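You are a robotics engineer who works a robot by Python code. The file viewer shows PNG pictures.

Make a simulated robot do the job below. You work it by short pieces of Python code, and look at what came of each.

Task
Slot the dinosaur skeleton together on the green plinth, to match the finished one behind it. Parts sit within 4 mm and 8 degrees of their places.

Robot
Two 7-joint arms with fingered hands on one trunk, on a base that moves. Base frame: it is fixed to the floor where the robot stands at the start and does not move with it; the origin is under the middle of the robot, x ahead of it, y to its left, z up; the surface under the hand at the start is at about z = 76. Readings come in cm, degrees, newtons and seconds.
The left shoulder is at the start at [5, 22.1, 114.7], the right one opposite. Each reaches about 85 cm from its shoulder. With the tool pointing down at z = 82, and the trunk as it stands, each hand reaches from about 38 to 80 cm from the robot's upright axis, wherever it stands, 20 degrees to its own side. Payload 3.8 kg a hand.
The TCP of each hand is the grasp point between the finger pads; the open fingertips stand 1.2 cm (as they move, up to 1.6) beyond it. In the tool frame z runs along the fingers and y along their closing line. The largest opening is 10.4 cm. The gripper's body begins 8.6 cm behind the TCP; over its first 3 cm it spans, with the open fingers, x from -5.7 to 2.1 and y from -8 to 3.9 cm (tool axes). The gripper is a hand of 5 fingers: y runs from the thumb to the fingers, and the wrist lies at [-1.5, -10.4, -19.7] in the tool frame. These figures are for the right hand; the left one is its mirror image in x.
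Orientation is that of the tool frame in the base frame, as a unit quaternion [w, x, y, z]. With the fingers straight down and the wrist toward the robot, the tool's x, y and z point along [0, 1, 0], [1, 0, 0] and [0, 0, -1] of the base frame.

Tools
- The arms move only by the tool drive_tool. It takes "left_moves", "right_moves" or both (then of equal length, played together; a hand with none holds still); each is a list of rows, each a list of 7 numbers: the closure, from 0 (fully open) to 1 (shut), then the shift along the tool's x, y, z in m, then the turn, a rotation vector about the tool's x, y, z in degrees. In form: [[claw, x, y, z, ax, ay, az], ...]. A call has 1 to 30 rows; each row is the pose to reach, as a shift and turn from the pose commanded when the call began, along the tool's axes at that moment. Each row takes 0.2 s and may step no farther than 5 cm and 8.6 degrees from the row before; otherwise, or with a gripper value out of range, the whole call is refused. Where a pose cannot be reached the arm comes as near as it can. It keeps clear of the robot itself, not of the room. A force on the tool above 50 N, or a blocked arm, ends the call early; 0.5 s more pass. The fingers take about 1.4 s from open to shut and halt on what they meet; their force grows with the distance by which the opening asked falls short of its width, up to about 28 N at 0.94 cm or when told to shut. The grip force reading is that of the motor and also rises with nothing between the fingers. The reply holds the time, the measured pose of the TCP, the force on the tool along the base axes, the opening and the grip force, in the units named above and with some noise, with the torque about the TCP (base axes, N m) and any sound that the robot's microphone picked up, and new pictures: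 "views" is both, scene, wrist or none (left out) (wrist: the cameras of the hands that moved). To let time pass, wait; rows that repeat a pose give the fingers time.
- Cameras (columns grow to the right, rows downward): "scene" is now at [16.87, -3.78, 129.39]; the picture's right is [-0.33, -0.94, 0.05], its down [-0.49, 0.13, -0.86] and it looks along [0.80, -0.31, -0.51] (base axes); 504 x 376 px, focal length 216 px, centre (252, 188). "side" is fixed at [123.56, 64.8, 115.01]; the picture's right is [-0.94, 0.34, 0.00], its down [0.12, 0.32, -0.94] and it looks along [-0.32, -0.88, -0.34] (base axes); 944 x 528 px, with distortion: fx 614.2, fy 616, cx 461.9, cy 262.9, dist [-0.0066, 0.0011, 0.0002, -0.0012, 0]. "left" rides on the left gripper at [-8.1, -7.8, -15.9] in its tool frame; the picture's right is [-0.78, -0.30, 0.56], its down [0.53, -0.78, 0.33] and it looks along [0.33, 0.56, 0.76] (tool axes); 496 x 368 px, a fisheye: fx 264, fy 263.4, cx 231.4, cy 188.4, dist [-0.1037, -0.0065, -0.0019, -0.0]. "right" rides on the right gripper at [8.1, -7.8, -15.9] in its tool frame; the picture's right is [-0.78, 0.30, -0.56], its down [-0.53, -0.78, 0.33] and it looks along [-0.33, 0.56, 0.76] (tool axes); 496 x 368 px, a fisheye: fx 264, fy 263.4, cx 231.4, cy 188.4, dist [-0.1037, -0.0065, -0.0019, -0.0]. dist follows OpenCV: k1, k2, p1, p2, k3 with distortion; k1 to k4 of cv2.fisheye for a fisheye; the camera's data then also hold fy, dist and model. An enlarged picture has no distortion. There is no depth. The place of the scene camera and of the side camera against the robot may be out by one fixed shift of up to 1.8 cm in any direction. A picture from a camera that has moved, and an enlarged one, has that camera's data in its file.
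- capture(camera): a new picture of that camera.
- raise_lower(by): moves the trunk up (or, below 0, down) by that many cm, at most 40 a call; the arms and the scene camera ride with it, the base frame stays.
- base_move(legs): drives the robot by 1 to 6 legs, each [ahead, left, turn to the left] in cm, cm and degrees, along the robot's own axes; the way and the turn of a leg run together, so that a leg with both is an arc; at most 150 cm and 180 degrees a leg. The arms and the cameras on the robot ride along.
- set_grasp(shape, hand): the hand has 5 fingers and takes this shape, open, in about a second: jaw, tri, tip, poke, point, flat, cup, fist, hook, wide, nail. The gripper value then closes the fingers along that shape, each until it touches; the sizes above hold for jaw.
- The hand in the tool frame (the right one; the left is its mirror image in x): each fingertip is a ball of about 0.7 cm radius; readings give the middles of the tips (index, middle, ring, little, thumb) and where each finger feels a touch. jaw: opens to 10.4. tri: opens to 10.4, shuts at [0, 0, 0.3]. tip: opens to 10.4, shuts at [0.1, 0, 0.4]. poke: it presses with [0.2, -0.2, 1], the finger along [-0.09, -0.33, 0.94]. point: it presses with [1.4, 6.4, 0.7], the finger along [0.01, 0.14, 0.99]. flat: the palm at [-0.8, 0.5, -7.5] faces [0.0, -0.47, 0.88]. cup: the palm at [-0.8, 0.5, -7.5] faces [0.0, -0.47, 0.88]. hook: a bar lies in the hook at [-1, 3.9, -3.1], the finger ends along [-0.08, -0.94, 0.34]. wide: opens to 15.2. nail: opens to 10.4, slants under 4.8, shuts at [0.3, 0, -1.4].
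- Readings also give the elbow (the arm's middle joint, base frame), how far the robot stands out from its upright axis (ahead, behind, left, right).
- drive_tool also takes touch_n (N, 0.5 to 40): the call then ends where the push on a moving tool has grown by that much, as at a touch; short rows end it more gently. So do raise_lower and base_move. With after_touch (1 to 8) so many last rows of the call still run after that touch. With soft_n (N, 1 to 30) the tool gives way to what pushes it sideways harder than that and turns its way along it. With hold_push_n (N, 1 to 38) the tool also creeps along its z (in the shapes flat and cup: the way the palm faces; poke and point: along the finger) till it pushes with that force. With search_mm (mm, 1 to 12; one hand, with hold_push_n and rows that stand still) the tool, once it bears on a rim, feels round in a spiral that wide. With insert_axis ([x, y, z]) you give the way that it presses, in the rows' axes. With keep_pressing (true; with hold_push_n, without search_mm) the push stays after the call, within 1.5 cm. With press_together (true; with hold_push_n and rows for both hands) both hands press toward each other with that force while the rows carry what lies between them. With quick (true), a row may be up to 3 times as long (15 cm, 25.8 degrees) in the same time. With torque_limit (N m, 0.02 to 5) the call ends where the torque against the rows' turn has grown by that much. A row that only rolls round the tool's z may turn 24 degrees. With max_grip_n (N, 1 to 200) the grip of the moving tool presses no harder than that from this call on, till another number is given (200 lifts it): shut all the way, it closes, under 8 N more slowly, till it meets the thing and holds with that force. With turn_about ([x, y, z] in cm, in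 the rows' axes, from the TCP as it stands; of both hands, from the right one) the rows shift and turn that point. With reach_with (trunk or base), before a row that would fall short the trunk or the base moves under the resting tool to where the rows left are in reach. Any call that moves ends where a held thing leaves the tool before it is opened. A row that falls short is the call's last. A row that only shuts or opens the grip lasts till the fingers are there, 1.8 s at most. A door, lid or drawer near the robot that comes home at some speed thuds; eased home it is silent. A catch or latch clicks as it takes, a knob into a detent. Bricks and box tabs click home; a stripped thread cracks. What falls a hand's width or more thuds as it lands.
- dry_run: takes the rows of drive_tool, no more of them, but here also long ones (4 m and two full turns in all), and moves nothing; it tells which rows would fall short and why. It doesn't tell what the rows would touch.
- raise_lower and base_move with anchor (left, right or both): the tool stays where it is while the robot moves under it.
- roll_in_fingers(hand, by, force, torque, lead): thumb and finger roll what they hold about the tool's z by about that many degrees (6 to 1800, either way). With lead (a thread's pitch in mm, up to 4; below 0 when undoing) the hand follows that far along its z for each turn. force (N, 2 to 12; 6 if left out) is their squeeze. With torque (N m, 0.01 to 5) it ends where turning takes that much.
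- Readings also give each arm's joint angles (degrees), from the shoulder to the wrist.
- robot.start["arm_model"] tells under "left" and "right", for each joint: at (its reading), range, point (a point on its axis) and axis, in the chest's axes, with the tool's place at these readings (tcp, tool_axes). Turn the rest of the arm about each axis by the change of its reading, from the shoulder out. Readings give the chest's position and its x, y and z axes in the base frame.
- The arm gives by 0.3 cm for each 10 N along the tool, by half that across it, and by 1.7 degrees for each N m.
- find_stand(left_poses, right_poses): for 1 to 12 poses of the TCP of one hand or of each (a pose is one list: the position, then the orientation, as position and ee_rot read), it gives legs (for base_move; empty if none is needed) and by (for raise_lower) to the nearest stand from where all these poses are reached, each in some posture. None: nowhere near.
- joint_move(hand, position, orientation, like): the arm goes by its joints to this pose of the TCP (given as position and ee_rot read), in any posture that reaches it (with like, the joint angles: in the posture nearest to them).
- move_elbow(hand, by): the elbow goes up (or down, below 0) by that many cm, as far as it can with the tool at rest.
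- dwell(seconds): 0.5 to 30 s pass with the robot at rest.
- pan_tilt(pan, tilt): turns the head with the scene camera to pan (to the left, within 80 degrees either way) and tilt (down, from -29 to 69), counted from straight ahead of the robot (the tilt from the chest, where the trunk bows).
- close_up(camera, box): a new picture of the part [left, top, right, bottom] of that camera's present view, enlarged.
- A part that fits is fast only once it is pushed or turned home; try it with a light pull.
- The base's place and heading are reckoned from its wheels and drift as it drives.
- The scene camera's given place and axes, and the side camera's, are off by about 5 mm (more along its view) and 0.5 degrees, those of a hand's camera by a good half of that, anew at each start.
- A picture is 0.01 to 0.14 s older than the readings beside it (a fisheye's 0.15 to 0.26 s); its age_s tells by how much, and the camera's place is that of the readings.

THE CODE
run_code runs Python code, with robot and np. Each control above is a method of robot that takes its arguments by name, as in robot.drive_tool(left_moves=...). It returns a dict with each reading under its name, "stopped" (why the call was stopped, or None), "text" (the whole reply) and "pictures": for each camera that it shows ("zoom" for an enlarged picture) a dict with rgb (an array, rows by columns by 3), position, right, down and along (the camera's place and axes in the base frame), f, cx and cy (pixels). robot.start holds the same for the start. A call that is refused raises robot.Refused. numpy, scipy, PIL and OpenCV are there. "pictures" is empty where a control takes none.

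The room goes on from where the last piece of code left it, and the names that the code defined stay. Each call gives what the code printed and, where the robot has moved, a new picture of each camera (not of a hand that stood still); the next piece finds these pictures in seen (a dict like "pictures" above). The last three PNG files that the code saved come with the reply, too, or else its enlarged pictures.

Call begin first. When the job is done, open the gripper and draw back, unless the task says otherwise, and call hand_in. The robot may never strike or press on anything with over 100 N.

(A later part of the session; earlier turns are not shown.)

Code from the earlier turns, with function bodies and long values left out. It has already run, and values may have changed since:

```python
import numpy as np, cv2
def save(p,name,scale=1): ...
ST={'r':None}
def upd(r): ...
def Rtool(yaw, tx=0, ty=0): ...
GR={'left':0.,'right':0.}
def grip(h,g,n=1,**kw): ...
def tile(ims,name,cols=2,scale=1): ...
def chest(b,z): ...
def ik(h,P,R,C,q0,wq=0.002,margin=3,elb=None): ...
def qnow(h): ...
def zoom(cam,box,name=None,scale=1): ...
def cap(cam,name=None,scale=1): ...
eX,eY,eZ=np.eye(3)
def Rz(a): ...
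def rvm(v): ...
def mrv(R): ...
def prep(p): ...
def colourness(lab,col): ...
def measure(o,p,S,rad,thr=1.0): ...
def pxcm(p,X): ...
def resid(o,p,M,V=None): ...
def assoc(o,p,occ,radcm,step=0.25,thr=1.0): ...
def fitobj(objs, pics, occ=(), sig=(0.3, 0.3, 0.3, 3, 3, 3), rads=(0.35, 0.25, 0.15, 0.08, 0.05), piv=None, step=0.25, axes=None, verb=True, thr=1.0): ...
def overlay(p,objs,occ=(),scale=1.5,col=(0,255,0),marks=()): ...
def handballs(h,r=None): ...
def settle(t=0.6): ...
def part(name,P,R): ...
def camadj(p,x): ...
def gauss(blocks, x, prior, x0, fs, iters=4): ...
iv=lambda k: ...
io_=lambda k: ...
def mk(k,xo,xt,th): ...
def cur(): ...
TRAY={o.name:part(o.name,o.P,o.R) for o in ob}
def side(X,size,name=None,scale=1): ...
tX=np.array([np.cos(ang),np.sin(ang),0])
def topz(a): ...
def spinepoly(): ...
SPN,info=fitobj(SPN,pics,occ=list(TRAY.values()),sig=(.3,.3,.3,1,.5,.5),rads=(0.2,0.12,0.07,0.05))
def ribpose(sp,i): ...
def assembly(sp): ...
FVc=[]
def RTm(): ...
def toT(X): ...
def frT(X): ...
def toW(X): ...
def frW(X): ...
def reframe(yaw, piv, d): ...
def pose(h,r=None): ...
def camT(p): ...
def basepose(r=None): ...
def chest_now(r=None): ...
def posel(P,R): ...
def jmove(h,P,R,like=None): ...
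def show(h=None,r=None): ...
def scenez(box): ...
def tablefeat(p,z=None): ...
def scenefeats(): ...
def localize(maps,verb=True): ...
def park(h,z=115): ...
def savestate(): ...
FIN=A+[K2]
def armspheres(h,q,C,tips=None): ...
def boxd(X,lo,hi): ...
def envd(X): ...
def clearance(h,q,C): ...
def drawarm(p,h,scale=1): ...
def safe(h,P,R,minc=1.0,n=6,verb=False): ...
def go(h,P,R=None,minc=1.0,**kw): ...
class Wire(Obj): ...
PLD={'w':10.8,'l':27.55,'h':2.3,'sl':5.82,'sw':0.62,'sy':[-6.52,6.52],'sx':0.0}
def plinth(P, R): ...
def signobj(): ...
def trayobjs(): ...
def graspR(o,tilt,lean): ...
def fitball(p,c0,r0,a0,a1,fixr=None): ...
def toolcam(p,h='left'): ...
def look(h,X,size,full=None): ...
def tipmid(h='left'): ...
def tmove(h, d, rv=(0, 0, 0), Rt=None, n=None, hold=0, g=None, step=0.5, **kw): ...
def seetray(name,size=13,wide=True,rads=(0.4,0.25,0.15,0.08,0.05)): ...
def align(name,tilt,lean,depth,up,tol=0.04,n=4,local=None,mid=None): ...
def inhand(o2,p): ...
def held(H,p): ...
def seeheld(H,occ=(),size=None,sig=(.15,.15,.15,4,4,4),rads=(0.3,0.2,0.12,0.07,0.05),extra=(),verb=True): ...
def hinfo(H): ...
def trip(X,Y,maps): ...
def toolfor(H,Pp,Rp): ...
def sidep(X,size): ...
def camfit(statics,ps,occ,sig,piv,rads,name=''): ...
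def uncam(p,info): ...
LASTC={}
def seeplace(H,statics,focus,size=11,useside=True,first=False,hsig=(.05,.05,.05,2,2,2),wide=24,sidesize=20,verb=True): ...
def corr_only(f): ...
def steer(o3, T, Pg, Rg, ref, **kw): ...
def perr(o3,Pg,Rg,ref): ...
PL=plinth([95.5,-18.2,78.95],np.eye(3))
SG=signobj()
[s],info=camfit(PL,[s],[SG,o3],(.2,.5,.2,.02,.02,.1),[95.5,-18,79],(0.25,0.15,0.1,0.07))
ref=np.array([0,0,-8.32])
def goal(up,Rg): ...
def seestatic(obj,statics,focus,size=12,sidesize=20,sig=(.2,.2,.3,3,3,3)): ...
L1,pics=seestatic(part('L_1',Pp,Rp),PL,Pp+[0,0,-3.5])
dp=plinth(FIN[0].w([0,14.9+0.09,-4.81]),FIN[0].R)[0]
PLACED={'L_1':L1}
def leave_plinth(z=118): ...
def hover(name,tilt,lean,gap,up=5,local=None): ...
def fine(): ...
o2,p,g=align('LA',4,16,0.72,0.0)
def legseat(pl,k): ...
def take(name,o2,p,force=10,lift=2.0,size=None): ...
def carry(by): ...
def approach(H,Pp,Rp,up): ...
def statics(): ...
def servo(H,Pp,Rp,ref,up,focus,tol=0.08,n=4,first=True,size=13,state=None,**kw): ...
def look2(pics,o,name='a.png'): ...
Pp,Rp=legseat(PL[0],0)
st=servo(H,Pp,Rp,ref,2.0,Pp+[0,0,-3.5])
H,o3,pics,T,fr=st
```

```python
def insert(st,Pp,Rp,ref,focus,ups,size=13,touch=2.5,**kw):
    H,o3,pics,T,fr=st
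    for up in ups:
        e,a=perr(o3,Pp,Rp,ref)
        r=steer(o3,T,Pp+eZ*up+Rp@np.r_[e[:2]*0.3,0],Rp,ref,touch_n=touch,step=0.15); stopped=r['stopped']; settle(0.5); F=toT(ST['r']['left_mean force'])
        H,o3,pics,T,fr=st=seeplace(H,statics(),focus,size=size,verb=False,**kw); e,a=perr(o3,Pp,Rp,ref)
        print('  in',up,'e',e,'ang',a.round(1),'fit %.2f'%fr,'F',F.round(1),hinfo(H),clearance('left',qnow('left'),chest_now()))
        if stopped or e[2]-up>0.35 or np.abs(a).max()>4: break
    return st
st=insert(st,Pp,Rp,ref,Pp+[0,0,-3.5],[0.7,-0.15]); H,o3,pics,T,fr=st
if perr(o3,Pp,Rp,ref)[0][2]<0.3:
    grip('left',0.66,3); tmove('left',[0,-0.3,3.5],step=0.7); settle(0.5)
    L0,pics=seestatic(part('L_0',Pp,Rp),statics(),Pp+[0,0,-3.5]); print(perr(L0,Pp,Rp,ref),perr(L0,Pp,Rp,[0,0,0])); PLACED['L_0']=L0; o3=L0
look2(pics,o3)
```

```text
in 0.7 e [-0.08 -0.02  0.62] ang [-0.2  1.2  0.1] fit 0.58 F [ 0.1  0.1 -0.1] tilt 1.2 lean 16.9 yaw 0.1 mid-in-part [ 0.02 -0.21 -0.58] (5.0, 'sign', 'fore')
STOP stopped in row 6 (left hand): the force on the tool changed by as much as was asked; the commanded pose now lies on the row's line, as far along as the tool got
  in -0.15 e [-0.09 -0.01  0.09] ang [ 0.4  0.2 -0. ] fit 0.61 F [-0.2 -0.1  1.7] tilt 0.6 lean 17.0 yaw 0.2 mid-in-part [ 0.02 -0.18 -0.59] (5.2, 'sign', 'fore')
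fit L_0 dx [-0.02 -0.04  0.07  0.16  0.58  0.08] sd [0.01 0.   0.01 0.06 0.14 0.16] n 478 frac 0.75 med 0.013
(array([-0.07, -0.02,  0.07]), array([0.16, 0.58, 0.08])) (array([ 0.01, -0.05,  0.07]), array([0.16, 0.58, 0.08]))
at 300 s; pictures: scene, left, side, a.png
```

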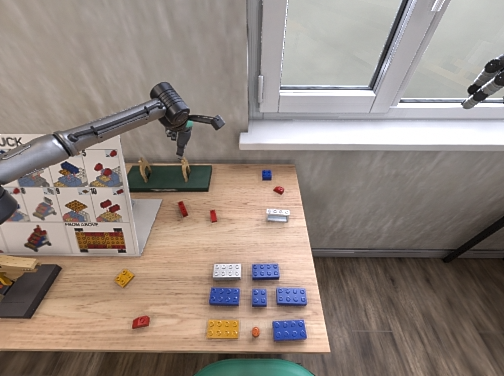

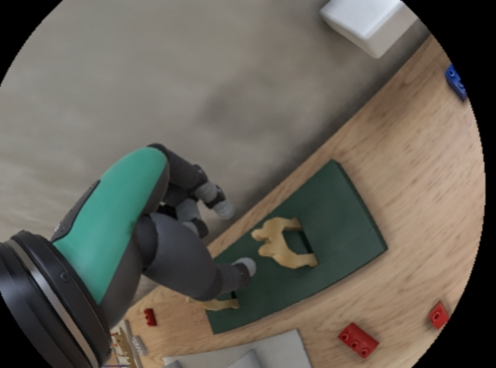

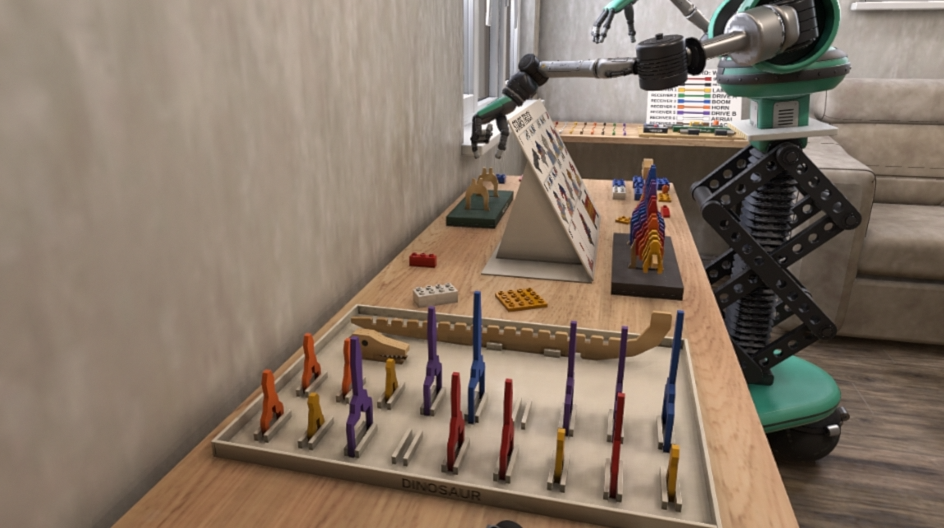

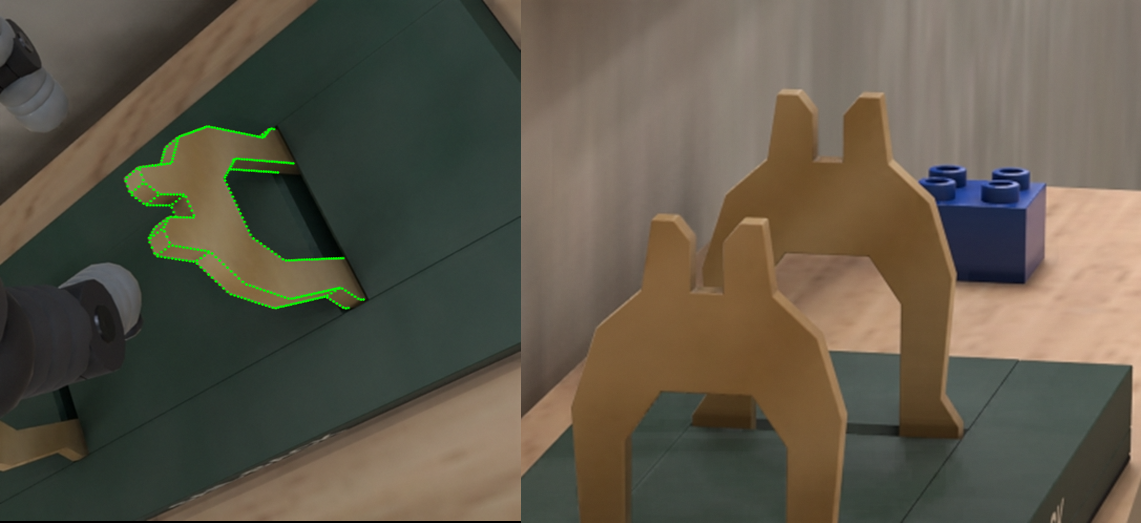

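```python
pp=SPN.poly; q_=np.roll(pp,-1,0); cr=pp[:,0]*q_[:,1]-q_[:,0]*pp[:,1]; print('area',cr.sum()/2,'cog',((pp+q_)*cr[:,None]).sum(0)/(3*cr.sum()))
def graspR(o,tilt,lean): return Rz(mrv(o.R)[2]+(90 if o.name in('S','K') else 0))@Rtool(-90,tilt,lean)
envd0=envd
def envd(X):
    D=envd0(X); X=np.atleast_2d(X); d=np.full(len(X),99.)
    for o in TRAY.values():
        if o.name not in('S','K'): d=np.minimum(d,boxd(X,o.P-[0.3,0.75,13],o.P+[0.3,0.75,0]))
    D['tray']=d; D['wall']=105.3+np.clip(X[:,1]+30,0,200)*0.008-X[:,0]; return D
spG=SPN.copy(PL[0].w([0,-15.0,4.94]),np.eye(3))
for a_ in [13.8,14.5]:
  for lean in [20,25,30]:
    R=Rtool(0,0,lean); P=spG.w([0,a_,1.55])-R@[0,0,0.35]; C=chest((28,-51,0),118); q,e=ik('left',P,R,C,qnow('left'),elb=114); print(a_,lean,clearance('left',q,C),q.round(0),round(e,2))
leave_plinth(); trip(28,50,['tray28']); savestate()
r=upd(robot.set_grasp(shape='tri',hand='left')); GR['left']=0
loc=[0,14.0,1.6]
hover('S',0,25,2.6,up=7,local=loc); print(ST['r']['left_fingertips'],ST['r']['left_finger_gap'])
o2,p,g=align('S',0,25,0,2.5,tol=0.1,n=3,local=loc)
o2,p,g=align('S',0,25,0,0.0,tol=0.06,local=loc); show('left'); Pt,Rt=toolcam(p); print(o2.l(Pt+np.array(ST['r']['left_fingertips'])@Rt.T))
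tile([overlay(p,[o2],scale=1.05),side(SPN.w(loc),18)],'a.png',2)
```

```text
area -99.31848210912635 cog [16.17  1.82]
13.8 20 (3.3, 'sign', 'fore') [ 85.  41. -94.  69.  46. -56.  39.] 0.0
13.8 25 (4.3, 'sign', 'fore') [ 86.  39. -96.  69.  42. -59.  40.] 0.0
13.8 30 (5.3, 'sign', 'fore') [ 86.  37. -98.  68.  39. -62.  41.] 0.0
14.5 20 (2.8, 'sign', 'fore') [ 85.  41. -94.  68.  47. -55.  38.] 0.0
14.5 25 (3.8, 'sign', 'fore') [ 86.  39. -96.  68.  43. -58.  40.] 0.0
14.5 30 (4.8, 'sign', 'fore') [ 86.  37. -98.  68.  39. -61.  41.] 0.0
loc n 611 / 1737 yaw -0.87 d [ 1.28 -0.4 ] at [86. 65.] scale 0.9962 base [27.09 48.15  0.3 ] 
[[-0.82, 2.01, 0.41], [0.89, 2.02, 0.42], [2.52, -0.7, -5.49], [3.51, -0.83, -6.23], [-0.09, -2.14, 0.3]] 2.49
see S group [ 0.05 -0.37 -0.44  0.03  0.03 -0.07] 0.56 own [ 0.01 -0.04 -0.05  0.13 -0.25  0.08] 0.55 n829
  err [ 0.07 -0.26 -4.84] [ 0.18 -0.13 -0.17]
see S group [ 0.01 -0.32 -0.46  0.    0.02  0.08] 0.61 own [ 0.   -0.   -0.   -0.01  0.02  0.  ] 0.59 n226
  err [-0.05 -0.01  0.04] [-0.12 -0.22  0.07]
see S group [ 0.02 -0.32 -0.48  0.1   0.11  0.09] 0.64 own [ 0.01 -0.   -0.    0.11 -0.14  0.08] 0.64 n663
  err [-0.04 -0.01 -2.48] [-0.12 -0.22  0.16]
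see S group [ 0.09 -0.38 -0.55 -0.    0.04  0.11] 0.61 own [-0.01 -0.   -0.   -0.06  0.07 -0.03] 0.59 n203
  err [ 0.05  0.01 -0.01] [-0.17 -0.18  0.05]
left P [74.6  50.65 78.42] y [-0.03 -1.   -0.01] z [ 0.42 -0.01 -0.91] F [-0.8  1.   0.2] gap 2.49 gf 0.0 q [ 54  42 -75 104  60 -40 -42] elb [ 49.  88. 102.]
base [27.1  48.13  0.2 ] chest z 118.08 t 324.1 stopped None
[[ 2.02 13.23  1.2 ]
 [ 2.03 14.78  1.91]
 [-0.66 13.77  7.97]
 [-0.78 14.36  9.06]
 [-2.13 13.85  1.63]]
at 324 s; pictures: scene, right, left, side, a.png
```

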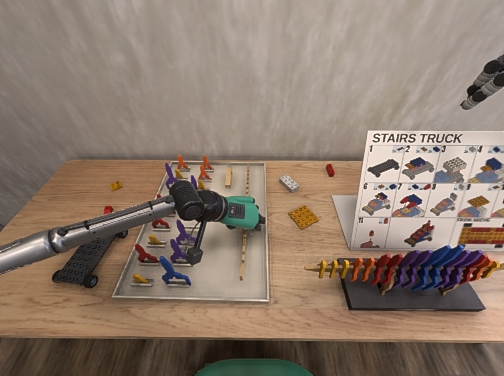

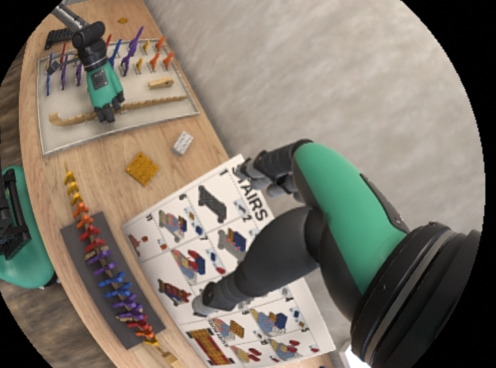

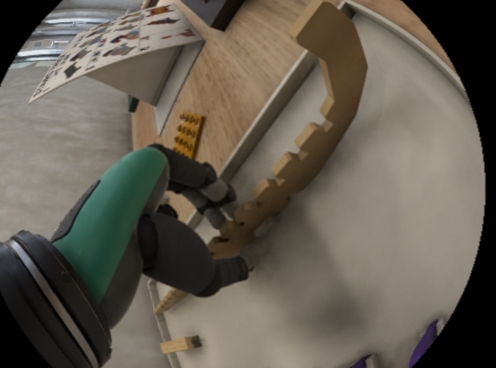

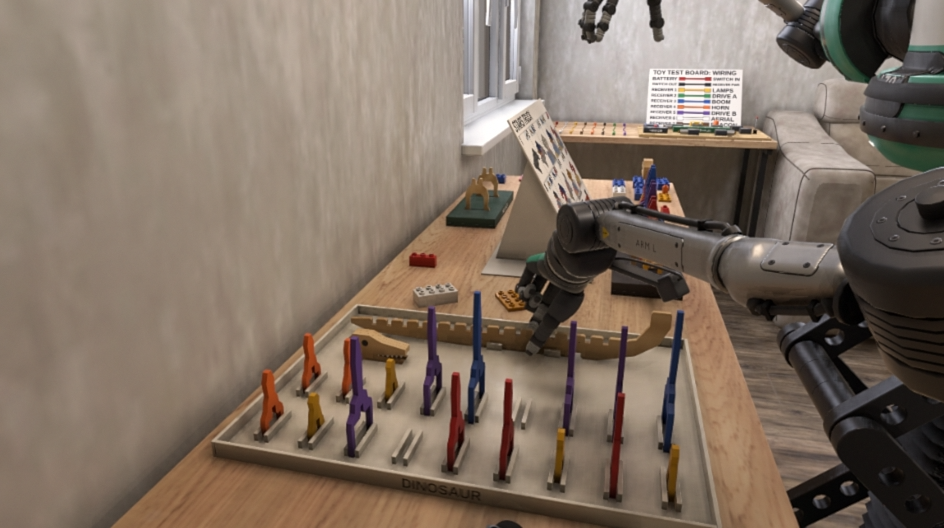

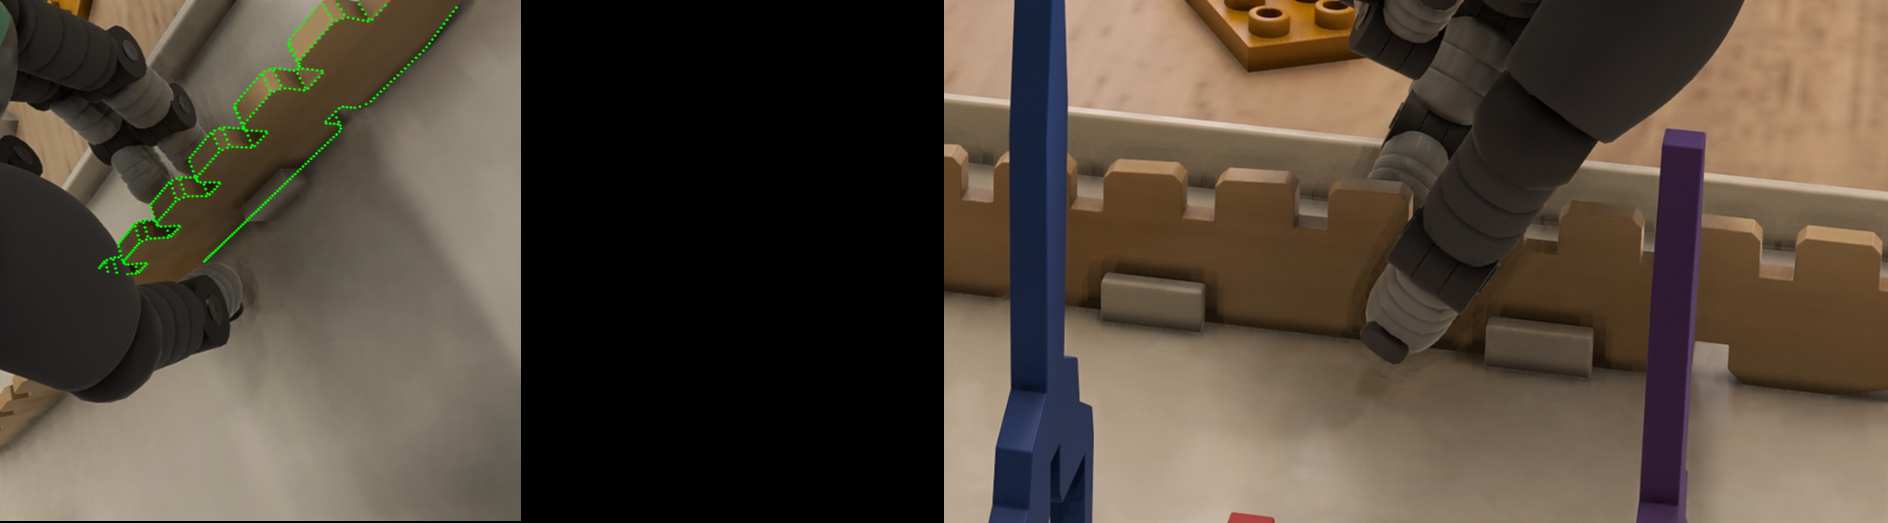

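```python
loc=[0,16.05,1.58]
tmove('left',2.05*tX); settle(0.5)
o2,p,g=align('S',0,25,0,0.0,tol=0.06,local=loc)
H0=inhand(o2,p); r=grip('left',1.0,2,max_grip_n=15); settle(0.5); r=ST['r']; show('left'); print([l for l in r['text'].split('\n') if 'touch' in l or 'fingertips' in l][:2])
tmove('left',[0,0,2.5],step=0.4); settle(0.5); show('left')
def spinepics(H,f=None):
    f=f or cap('left'); oo=held(H,f); return [look('left',oo.w([0,12,1.5]),14,f),look('left',oo.w([0,3.5,3]),10,f),look('left',oo.w([0,33,1.5]),14,f)]
def seespine(H,sig=(.08,.1,.1,3,3,2),rads=(0.4,0.25,0.15,0.08,0.05)):
    ps=spinepics(H); Pt,Rt=toolcam(ps[0]); oo=held(H,ps[0])
    o3,info=fitobj(oo,ps,sig=sig,piv=Pt+Rt@[0,0,0.35],axes=oo.R,rads=rads,step=0.15); return inhand(o3,ps[0]),o3,ps
H,o3,ps=seespine(H0); print(mrv(o3.R@Rz(90)),mrv(H0.R.T@H.R))
tile([overlay(q,[o3],scale=0.9) for q in ps],'a.png',3)
```

```text
see S group [-0.05 -0.23 -0.55  0.09 -0.01  0.16] 0.53 own [ 0.01 -0.    0.    0.03 -0.12  0.05] 0.53 n532
  err [ 0.   -0.04 -0.12] [-0.17 -0.14  0.13]
see S group [ 0.11 -0.28 -0.47  0.01  0.03  0.02] 0.45 own [-0.02  0.01 -0.    0.07  0.17 -0.08] 0.43 n143
  err [-0.05  0.01  0.06] [ 0.19  0.3  -0.06]
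see S group [-0.01 -0.3  -0.56  0.01  0.03  0.04] 0.49 own [-0.01  0.   -0.    0.    0.1  -0.04] 0.46 n155
  err [ 0.05 -0.03  0.01] [-0.24 -0.23 -0.03]
left P [76.55 50.56 78.36] y [-0.03 -1.   -0.  ] z [ 0.42 -0.01 -0.91] F [ 0.1 -1.8  0.6] gap 0.0 gf 14.7 q [ 56  40 -75  99  64 -40 -46] elb [ 50.  87. 102.]
base [27.1  48.13  0.2 ] chest z 118.08 t 330.4 stopped None
['left_fingertips: [[-0.87, 0.5, 0.55], [0.83, 0.57, 0.37], [2.54, -0.58, -6.37], [3.7, -0.55, -6.95], [0.04, -0.83, 0.29]]', 'left_touch: [[-0.85, 0.17, 0.47], [0.79, 0.14, 0.31], -, -, [0.01, -0.36, 0.3]]']
left P [76.59 50.73 80.77] y [-0.03 -1.   -0.  ] z [ 0.42 -0.01 -0.91] F [ 0.4  0.1 -0.6] gap 0.0 gf 14.9 q [ 58  41 -75 102  65 -42 -44] elb [ 50.  88. 104.]
base [27.1  48.13  0.2 ] chest z 118.01 t 332.6 stopped None
fit S dx [-0.28  0.04 -0.03  0.52  1.26  0.72] sd [0.01 0.   0.01 0.06 0.07 0.04] n 719 frac 0.78 med 0.008
[ 1.14 -0.47 -0.74] [0.52 1.26 0.72]
at 333 s; pictures: scene, left, side, a.png
```

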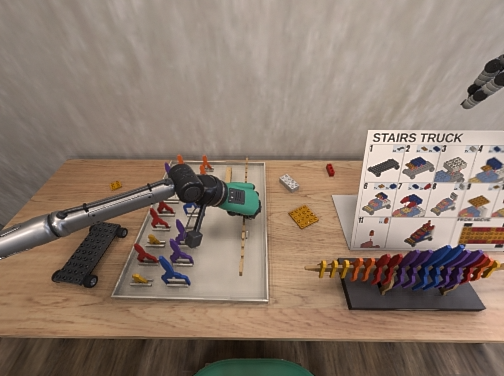

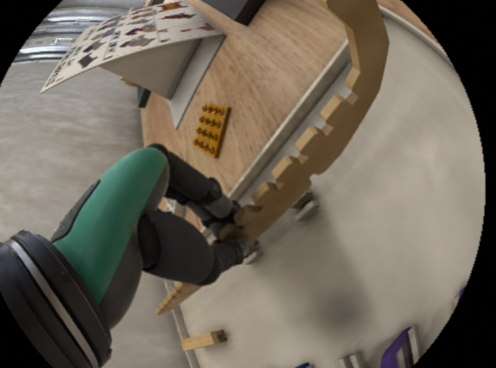

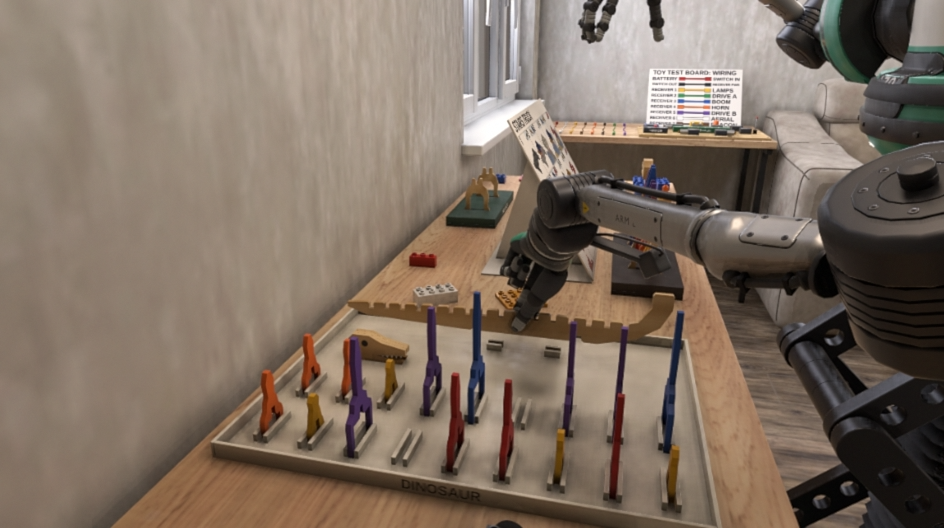

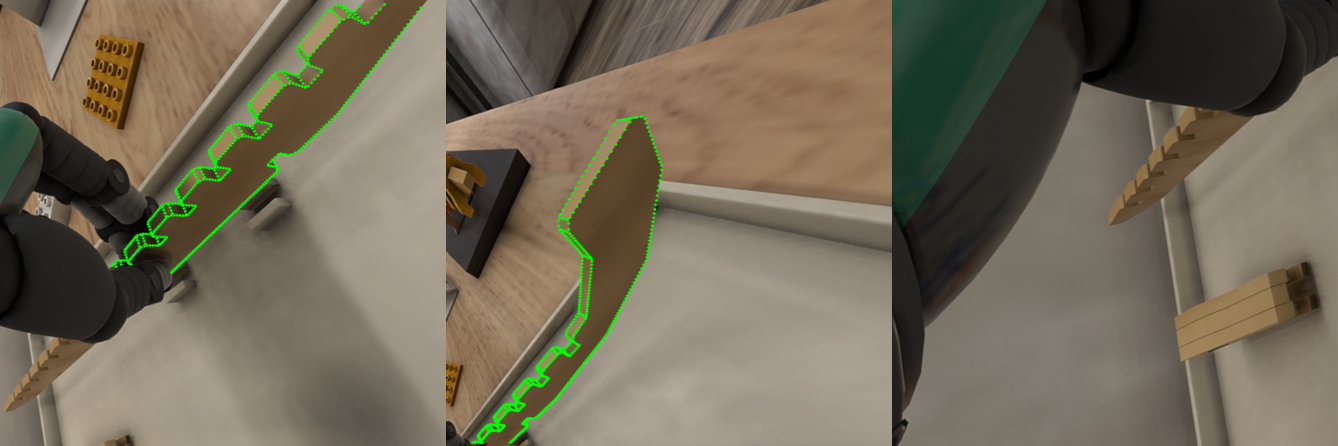

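```python
del TRAY['S']
def spinepics(H,f=None):
    f=f or cap('left'); oo=held(H,f); L=[look('left',oo.w([0,12,1.5]),14,f),look('left',oo.w([0,3.5,3]),10,f),look('left',oo.w([0,33,1.5]),12,f)]; L[2]['balls']=[]; return L
P,R=pose('left'); go('left',P+[0,0,6],R,step=1.2); go('left',[P[0]-2,P[1]+3,106],R,step=2); go('left',[70,66,114],Rtool(-62,0,25),astep=4); go('left',[68,76,116],Rtool(-35,0,25),astep=4); settle()
H,o3,ps=seespine(H); print(o3.w([[0,38.9,1.5],[0,-2,7]])); show('left')
trip(28,-50,['pl27','pl51']); H,o3,ps=seespine(H)
Ps_,Rs_=spG.P,spG.R; P,R=toolfor(H,Ps_+eZ*7,Rs_); print(P,R[:,2])
go('left',[80,-22,115],Rtool(-10,0,25),astep=4); go('left',[P[0]-0.5,P[1],112],R,astep=4); go('left',P+[0,0,5],R,step=2); go('left',P,R,step=1.2); settle(); show('left')
H,o3,ps=seespine(H); print(perr(o3,Ps_,Rs_,[0,8.38,0]),perr(o3,Ps_,Rs_,[0,21.42,0]))
tile([overlay(q,[o3]+statics(),scale=0.9) for q in ps],'a.png',3)
```

```text
fit S dx [ 0.02  0.05  0.02 -0.2   2.09  2.58] sd [0.   0.   0.01 0.03 0.08 0.02] n 978 frac 0.65 med 0.011
[[ 80.01  95.59 115.86]
 [ 58.68  60.64 121.03]]
left P [ 67.95  75.98 115.91] y [ 0.82 -0.57 -0.01] z [ 0.24  0.35 -0.91] F [-0.8  0.4 -0.1] gap 0.02 gf 14.9 q [ 87  82 -45 134  83 -87   7] elb [ 38.  99. 119.]
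base [27.1  48.13  0.2 ] chest z 118.09 t 341.1 stopped None
loc n 2200 / 3743 yaw -0.20 d [ 0.01 -0.77] at [ 82. -44.] scale 0.9997 base [ 28.56 -47.16   0.2 ] 
fit S dx [-0.02 -0.04 -0.02 -0.86  1.18 -1.53] sd [0.   0.   0.   0.02 0.08 0.01] n 944 frac 0.69 med 0.009
[ 95.72 -17.41  92.81] [ 0.08  0.43 -0.9 ]
left P [ 95.67 -17.35  92.77] y [ 1.   -0.02  0.07] z [ 0.07  0.43 -0.9 ] F [0.9 0.5 0. ] gap 0.0 gf 15.0 q [ 75  41 -70  79  31 -71  32] elb [ 56.  -8. 110.]
base [ 28.55 -47.16   0.2 ] chest z 118.04 t 354.6 stopped None
fit S dx [-0.14 -0.09 -0.11  1.91  2.74  0.63] sd [0.01 0.01 0.02 0.08 0.44 0.11] n 91 frac 0.05 med 0.021
(array([-0.08, -0.11,  6.97]), array([1.64, 2.87, 0.93])) (array([-0.29, -0.12,  7.35]), array([1.64, 2.87, 0.93]))
at 355 s; pictures: scene, right, left, side, a.png
```

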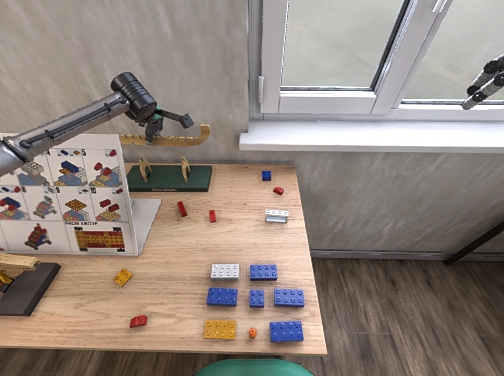

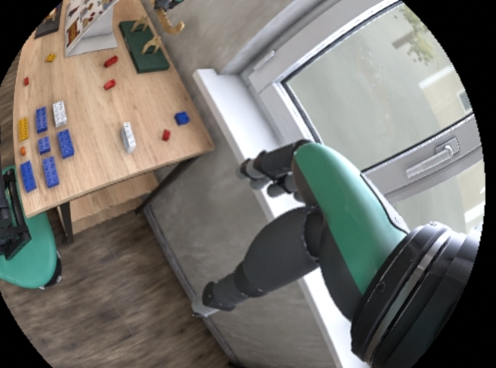

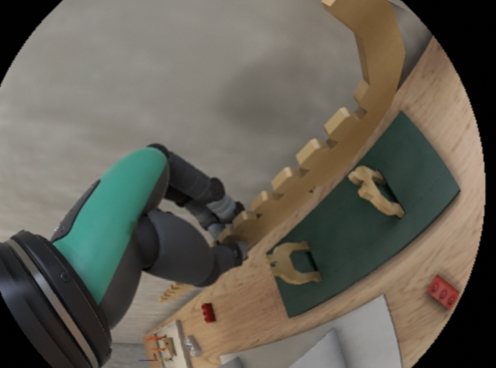

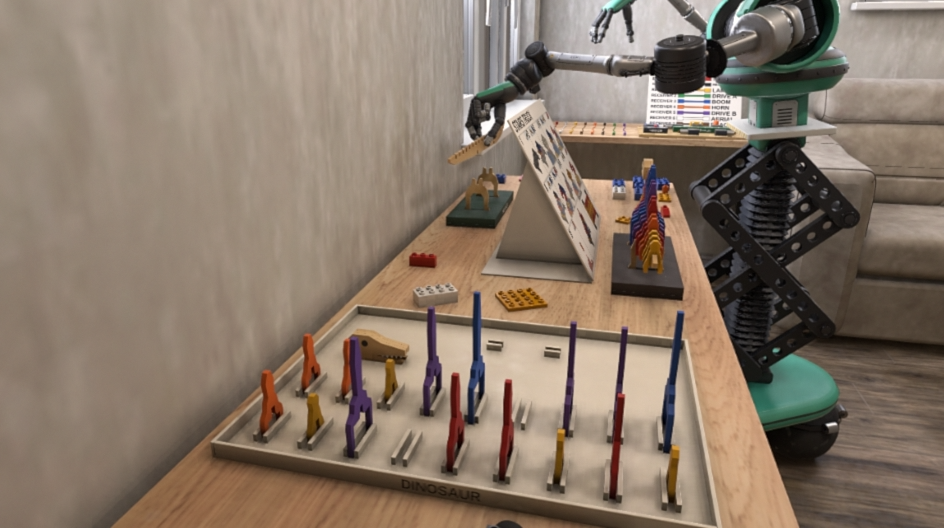

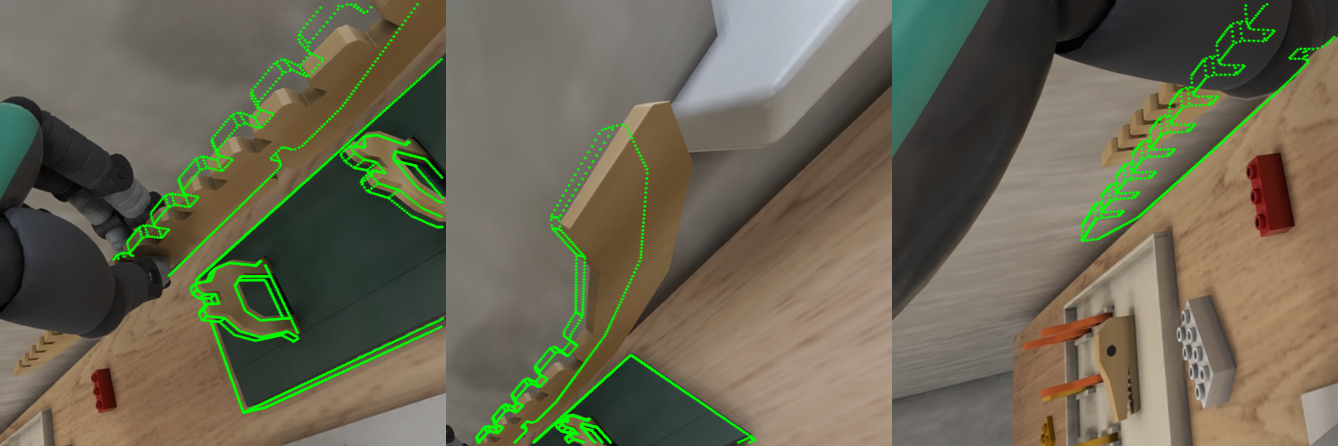

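```python
r=ST['r']; print([l for l in r['text'].split('\n') if 'touch' in l or 'fingertips' in l][:2])
def multistart(H,ps,yaws,occ=()):
    Pt,Rt=toolcam(ps[0]); oo=held(H,ps[0]); piv=Pt+Rt@[0,0,0.35]; best=None
    for yw in yaws:
        G=rvm(oo.R@np.array(yw,float)); o1=oo.copy(piv+G@(oo.P-piv),G@oo.R)
        o3,info=fitobj(o1,ps,occ=occ,sig=(.15,.15,.15,3,3,3),piv=piv,axes=oo.R,rads=(0.5,0.3,0.15,0.08,0.05),step=0.3,verb=False)
        print(yw,round(info['frac'],2))
        if best is None or info['frac']>best[0]: best=(info['frac'],o3)
        if info['frac']>0.6: break
    return inhand(best[1],ps[0]),best[1]
H,o3=multistart(H,ps,[(0,0,-5),(0,0,-9),(-2,-3,-7),(2,0,-7)]); print(mrv(H0.R.T@H.R),H.l([0,0,0.35])); print(perr(o3,Ps_,Rs_,[0,8.38,0]),perr(o3,Ps_,Rs_,[0,21.42,0]))
for i in range(3):
    settle(1.0); H,o3,ps=seespine(H); print(mrv(H0.R.T@H.R),H.l([0,0,0.35]),ST['r']['left_fingertips'][:2],ST['r']['left_finger_force'])
tile([overlay(q,[o3],scale=0.9) for q in ps],'a.png',3)
```

```text
['left_fingertips: [[-1.15, 0.28, 0.41], [0.92, 0.56, 0.42], [2.46, -0.52, -6.62], [3.75, -0.43, -7.12], [0.11, -0.99, 0.3]]', 'left_touch: [[-1.05, -0.08, 0.37], [0.88, 0.03, 0.44], -, -, [-0.01, -0.59, 0.3]]']
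(0, 0, -5) 0.58
(0, 0, -9) 0.13
(-2, -3, -7) 0.74
[-1.63  4.75 -4.56] [ 0.36 15.93  1.58]
(array([-0.91,  0.  ,  7.44]), array([-1.05,  0.4 , -6.1 ])) (array([ 0.47, -0.07,  7.2 ]), array([-1.05,  0.4 , -6.1 ]))
fit S dx [ 0.03 -0.02 -0.04 -1.33  1.39 -1.05] sd [0.   0.   0.   0.01 0.07 0.01] n 1054 frac 0.67 med 0.008
[-2.95  6.18 -5.58] [ 0.34 15.95  1.62] [[-1.15, 0.28, 0.41], [0.81, 0.59, 0.4]] 14.6
fit S dx [ 0.   -0.03 -0.04 -0.28 -0.8   0.45] sd [0.   0.   0.   0.01 0.07 0.01] n 1078 frac 0.68 med 0.009
[-3.24  5.4  -5.09] [ 0.34 15.98  1.65] [[-1.15, 0.28, 0.41], [0.81, 0.59, 0.4]] 15.3
fit S dx [ 0.01 -0.01 -0.    0.07 -0.    0.3 ] sd [0.   0.   0.   0.01 0.07 0.01] n 1061 frac 0.66 med 0.009
[-3.15  5.41 -4.79] [ 0.32 15.98  1.65] [[-1.09, 0.47, 0.39], [0.81, 0.59, 0.4]] 14.8
at 358 s; pictures: scene, side, a.png
```

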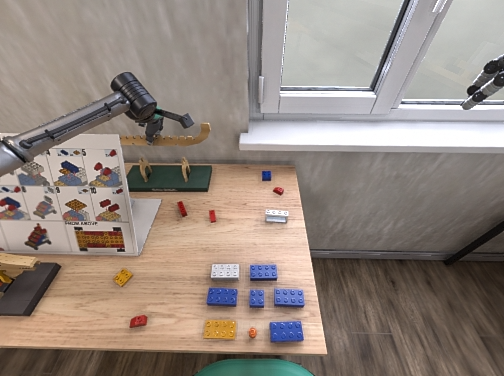

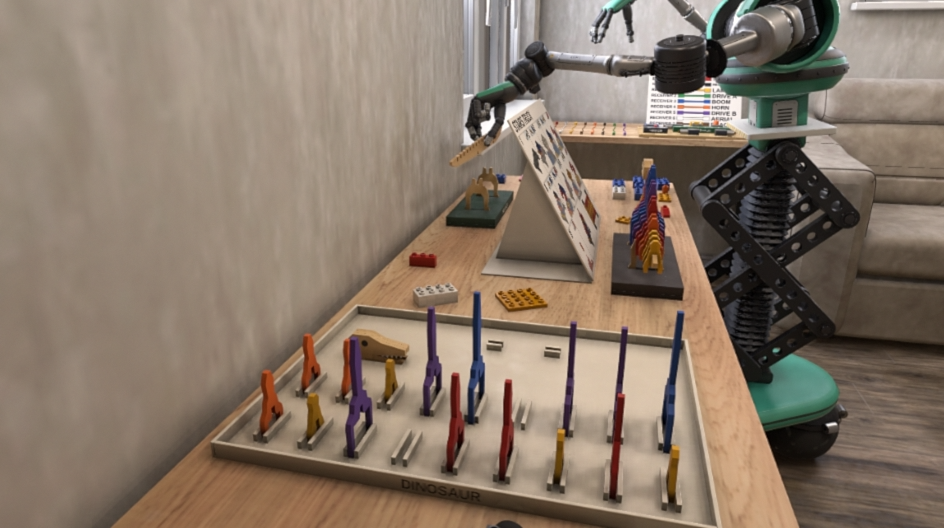

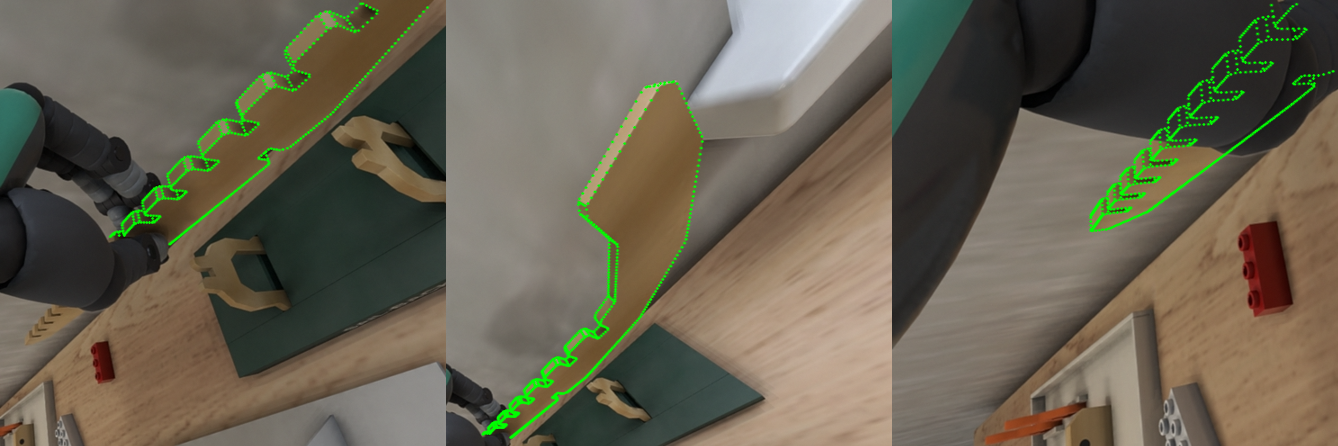

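```python
def seeplaceS(H,first=False):
    f=cap('left'); ps=spinepics(H,f); ps.append(look('left',[95.5,-20,80.5],26,f))
    if not first: ps=[uncam(p,LASTC['info']) for p in ps]
    Pt,Rt=toolcam(ps[0]); oo=held(H,ps[0])
    o3,i3=fitobj(oo,ps[:3],occ=statics(),sig=(.06,.06,.06,2,2,2),piv=Pt+Rt@[0,0,0.35],axes=oo.R,rads=(0.45,0.25,0.15,0.08,0.05),step=0.15,verb=False); H=inhand(o3,ps[0])
    ps2,info=camfit(statics(),[ps[0],ps[3]],[SG,o3],(.4,.4,.3,.15,.15,.3) if first else (.15,.15,.15,.1,.1,.15),[95.5,-18,84],(0.5,0.35,0.22,0.12,0.07,0.05) if first else (0.25,0.12,0.07,0.05))
    ps=[uncam(p,info) for p in ps]; Pt,Rt=toolcam(ps[0]); P0,R0=toolcam(f); LASTC['info']=dict(G=R0@Rt.T,piv=Pt,d=P0-Pt); o3=held(H,ps[0])
    print('S fit %.2f cam %.2f'%(i3['frac'],info['frac']),'front',perr(o3,Ps_,Rs_,[0,8.38,0.4])[0],'hind',*perr(o3,Ps_,Rs_,[0,21.42,0.4]),'inhand',mrv(H0.R.T@H.R).round(1),clearance('left',qnow('left'),chest_now()),'F',toT(ST['r']['left_mean force']).round(1))
    if min(i3['frac'],info['frac'])<0.35: tile([overlay(q,[o3]+statics(),scale=0.9) for q in ps],'a.png',4); raise RuntimeError('poor fit')
    return H,o3,ps,(Pt,Rt)
mid=(PLACED['L_0'].w([0,0,-1.33])+PLACED['L_1'].w([0,0,-1.33]))/2; dv=PLACED['L_1'].w([0,0,-1.33])-PLACED['L_0'].w([0,0,-1.33]); print(mid,dv)
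Rs_=Rz(np.degrees(np.arctan2(-dv[0],dv[1]))); Ps_=mid-Rs_@[0,14.9,0.77]
refS=np.array([0,14.9,0.4]); RgS=rvm([0,2,0])@Rs_
def goalS(up,Rg): return Ps_+Rs_@refS+eZ*up-Rg@refS
H,o3,ps,T=seeplaceS(H,True)
for up in [4.0,2.7,2.6]:
    steer(o3,T,goalS(up,RgS),RgS,refS,step=0.3,touch_n=3); settle(1.0); H,o3,ps,T=seeplaceS(H)
s=sidep([95.5,-15,86],22); tile([overlay(ps[0],[o3]+statics(),scale=1.05),overlay(s,[o3],occ=statics()+[SG],scale=1)],'a.png',2)
```

```text
[ 95.56 -18.3   84.69] [ 0.03 12.99 -0.08]
S fit 0.68 cam 0.42 front [-1.08  0.04  7.85] hind [ 0.32 -0.05  7.28] [-2.43  1.51 -6.22] inhand [-3.2  5.4 -4.8] (3.6, 'sign', 'flange') F [-0.  -0.1 -0.4]
S fit 0.12 cam 0.44 front [0.09 0.12 4.39] hind [0.18 0.11 4.01] [-1.68  0.81 -0.41] inhand [-5.1  4.4 -4.8] (4.3, 'sign', 'fore') F [ 0.2 -0.  -0.6]
Traceback (most recent call last):
  File "code60", line 18, in <module>
    steer(o3,T,goalS(up,RgS),RgS,refS,step=0.3,touch_n=3); settle(1.0); H,o3,ps,T=seeplaceS(H)
                                                                                  ~~~~~~~~~^^^
  File "code60", line 10, in seeplaceS
    if min(i3['frac'],info['frac'])<0.35: tile([overlay(q,[o3]+statics(),scale=0.9) for q in ps],'a.png',4); raise RuntimeError('poor fit')
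                                                                                                             ^^^^^^^^^^^^^^^^^^^^^^^^^^^^^^
RuntimeError: poor fit
at 361 s; pictures: scene, left, side, a.png
```

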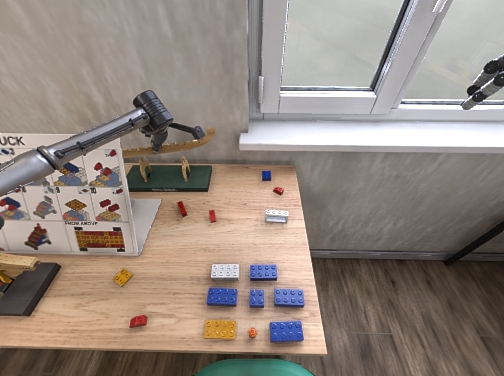

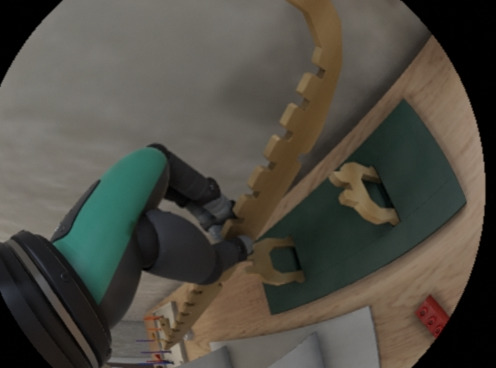

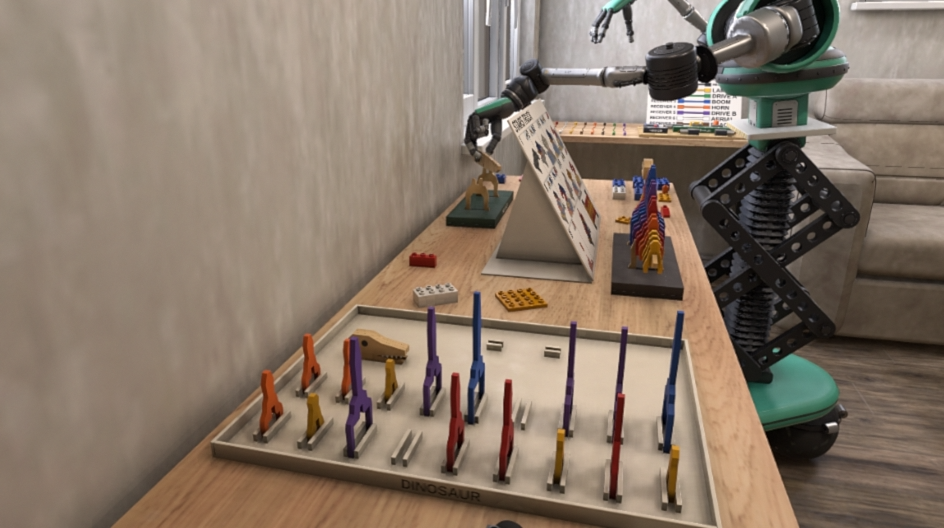

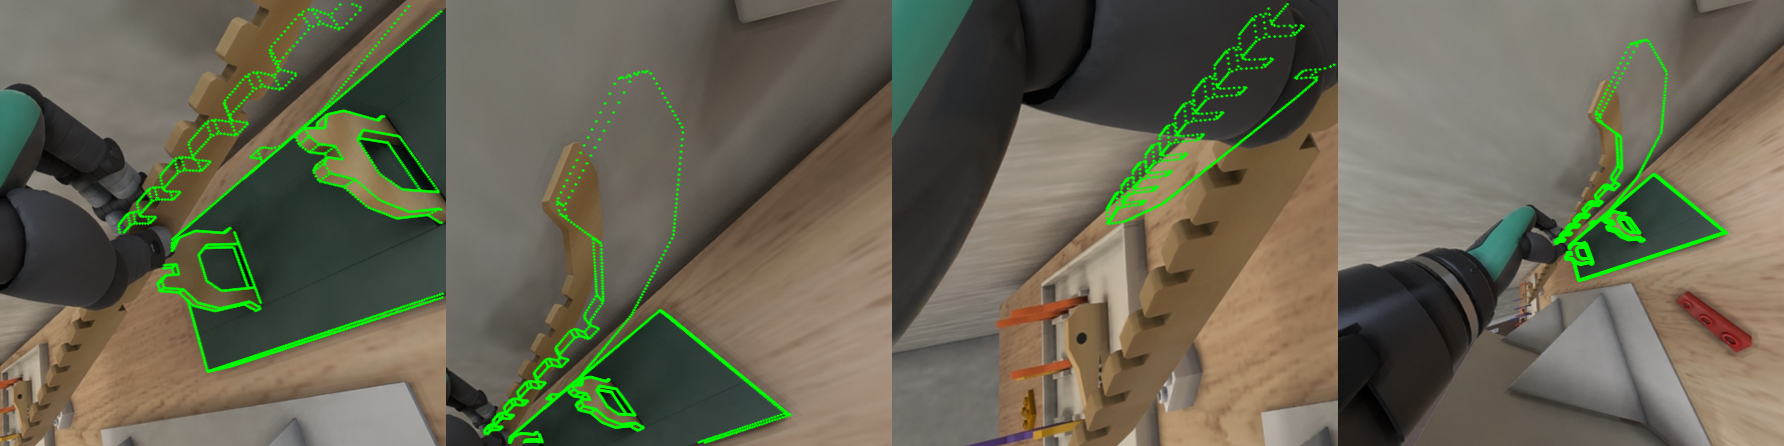

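```python
def fing():
    r=ST['r']; print(r['time_s'],np.array(r['left_fingertips'])[[0,1,4]].tolist(),[l[11:] for l in r['text'].split('\n') if 'left_touch' in l],r['left_finger_force'])
fing(); tmove('left',[0,0,2],step=0.25); settle(1.0); fing()
f=cap('left'); ps=[look('left',pose('left')[0]+[0,-4,0],15,f),zoom('left',[130,280,240,368]),zoom('left',[260,0,380,120])]; ps[1]['balls']=[]
H,o3=multistart(H,ps,[(-3,0,14),(-6,0,16),(-3,-5,18),(0,0,12),(-8,-5,12),(-8,0,20),(-3,0,22),(-3,0,8)]); print(mrv(H0.R.T@H.R),H.l([0,0,0.35])); print(perr(o3,Ps_,Rs_,[0,8.38,0]),perr(o3,Ps_,Rs_,[0,21.42,0]))
tile([overlay(q,[o3],scale=0.9) for q in ps],'a.png',3); s=sidep(pose('left')[0],20); save(s,'b.png')
```

```text
361.5 [[-0.73, 0.69, 0.51], [0.93, 0.36, 0.21], [-0.33, -0.93, 0.29]] [' [[-0.86, 0.32, 0.37], [0.83, -0.04, 0.35], -, -, [-0.33, -0.43, 0.35]]'] 15.2
364.5 [[-0.83, 0.56, 0.5], [0.96, 0.55, 0.41], [0.09, -0.88, 0.28]] [' [[-0.85, 0.23, 0.41], [1.05, 0.12, 0.42], -, -, [0.11, -0.36, 0.35]]'] 14.9
(-3, 0, 14) 0.07
(-6, 0, 16) 0.05
(-3, -5, 18) 0.05
(0, 0, 12) 0.4
(-8, -5, 12) 0.06
(-8, 0, 20) 0.07
(-3, 0, 22) 0.04
(-3, 0, 8) 0.53
[-2.85  4.87  3.79] [ 0.09 15.97  1.83]
(array([1.59, 0.02, 5.49]), array([0.16, 0.71, 8.36])) (array([-0.31, -0.12,  5.54]), array([0.16, 0.71, 8.36]))
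at 365 s; pictures: scene, left, side, a.png, b.png
```

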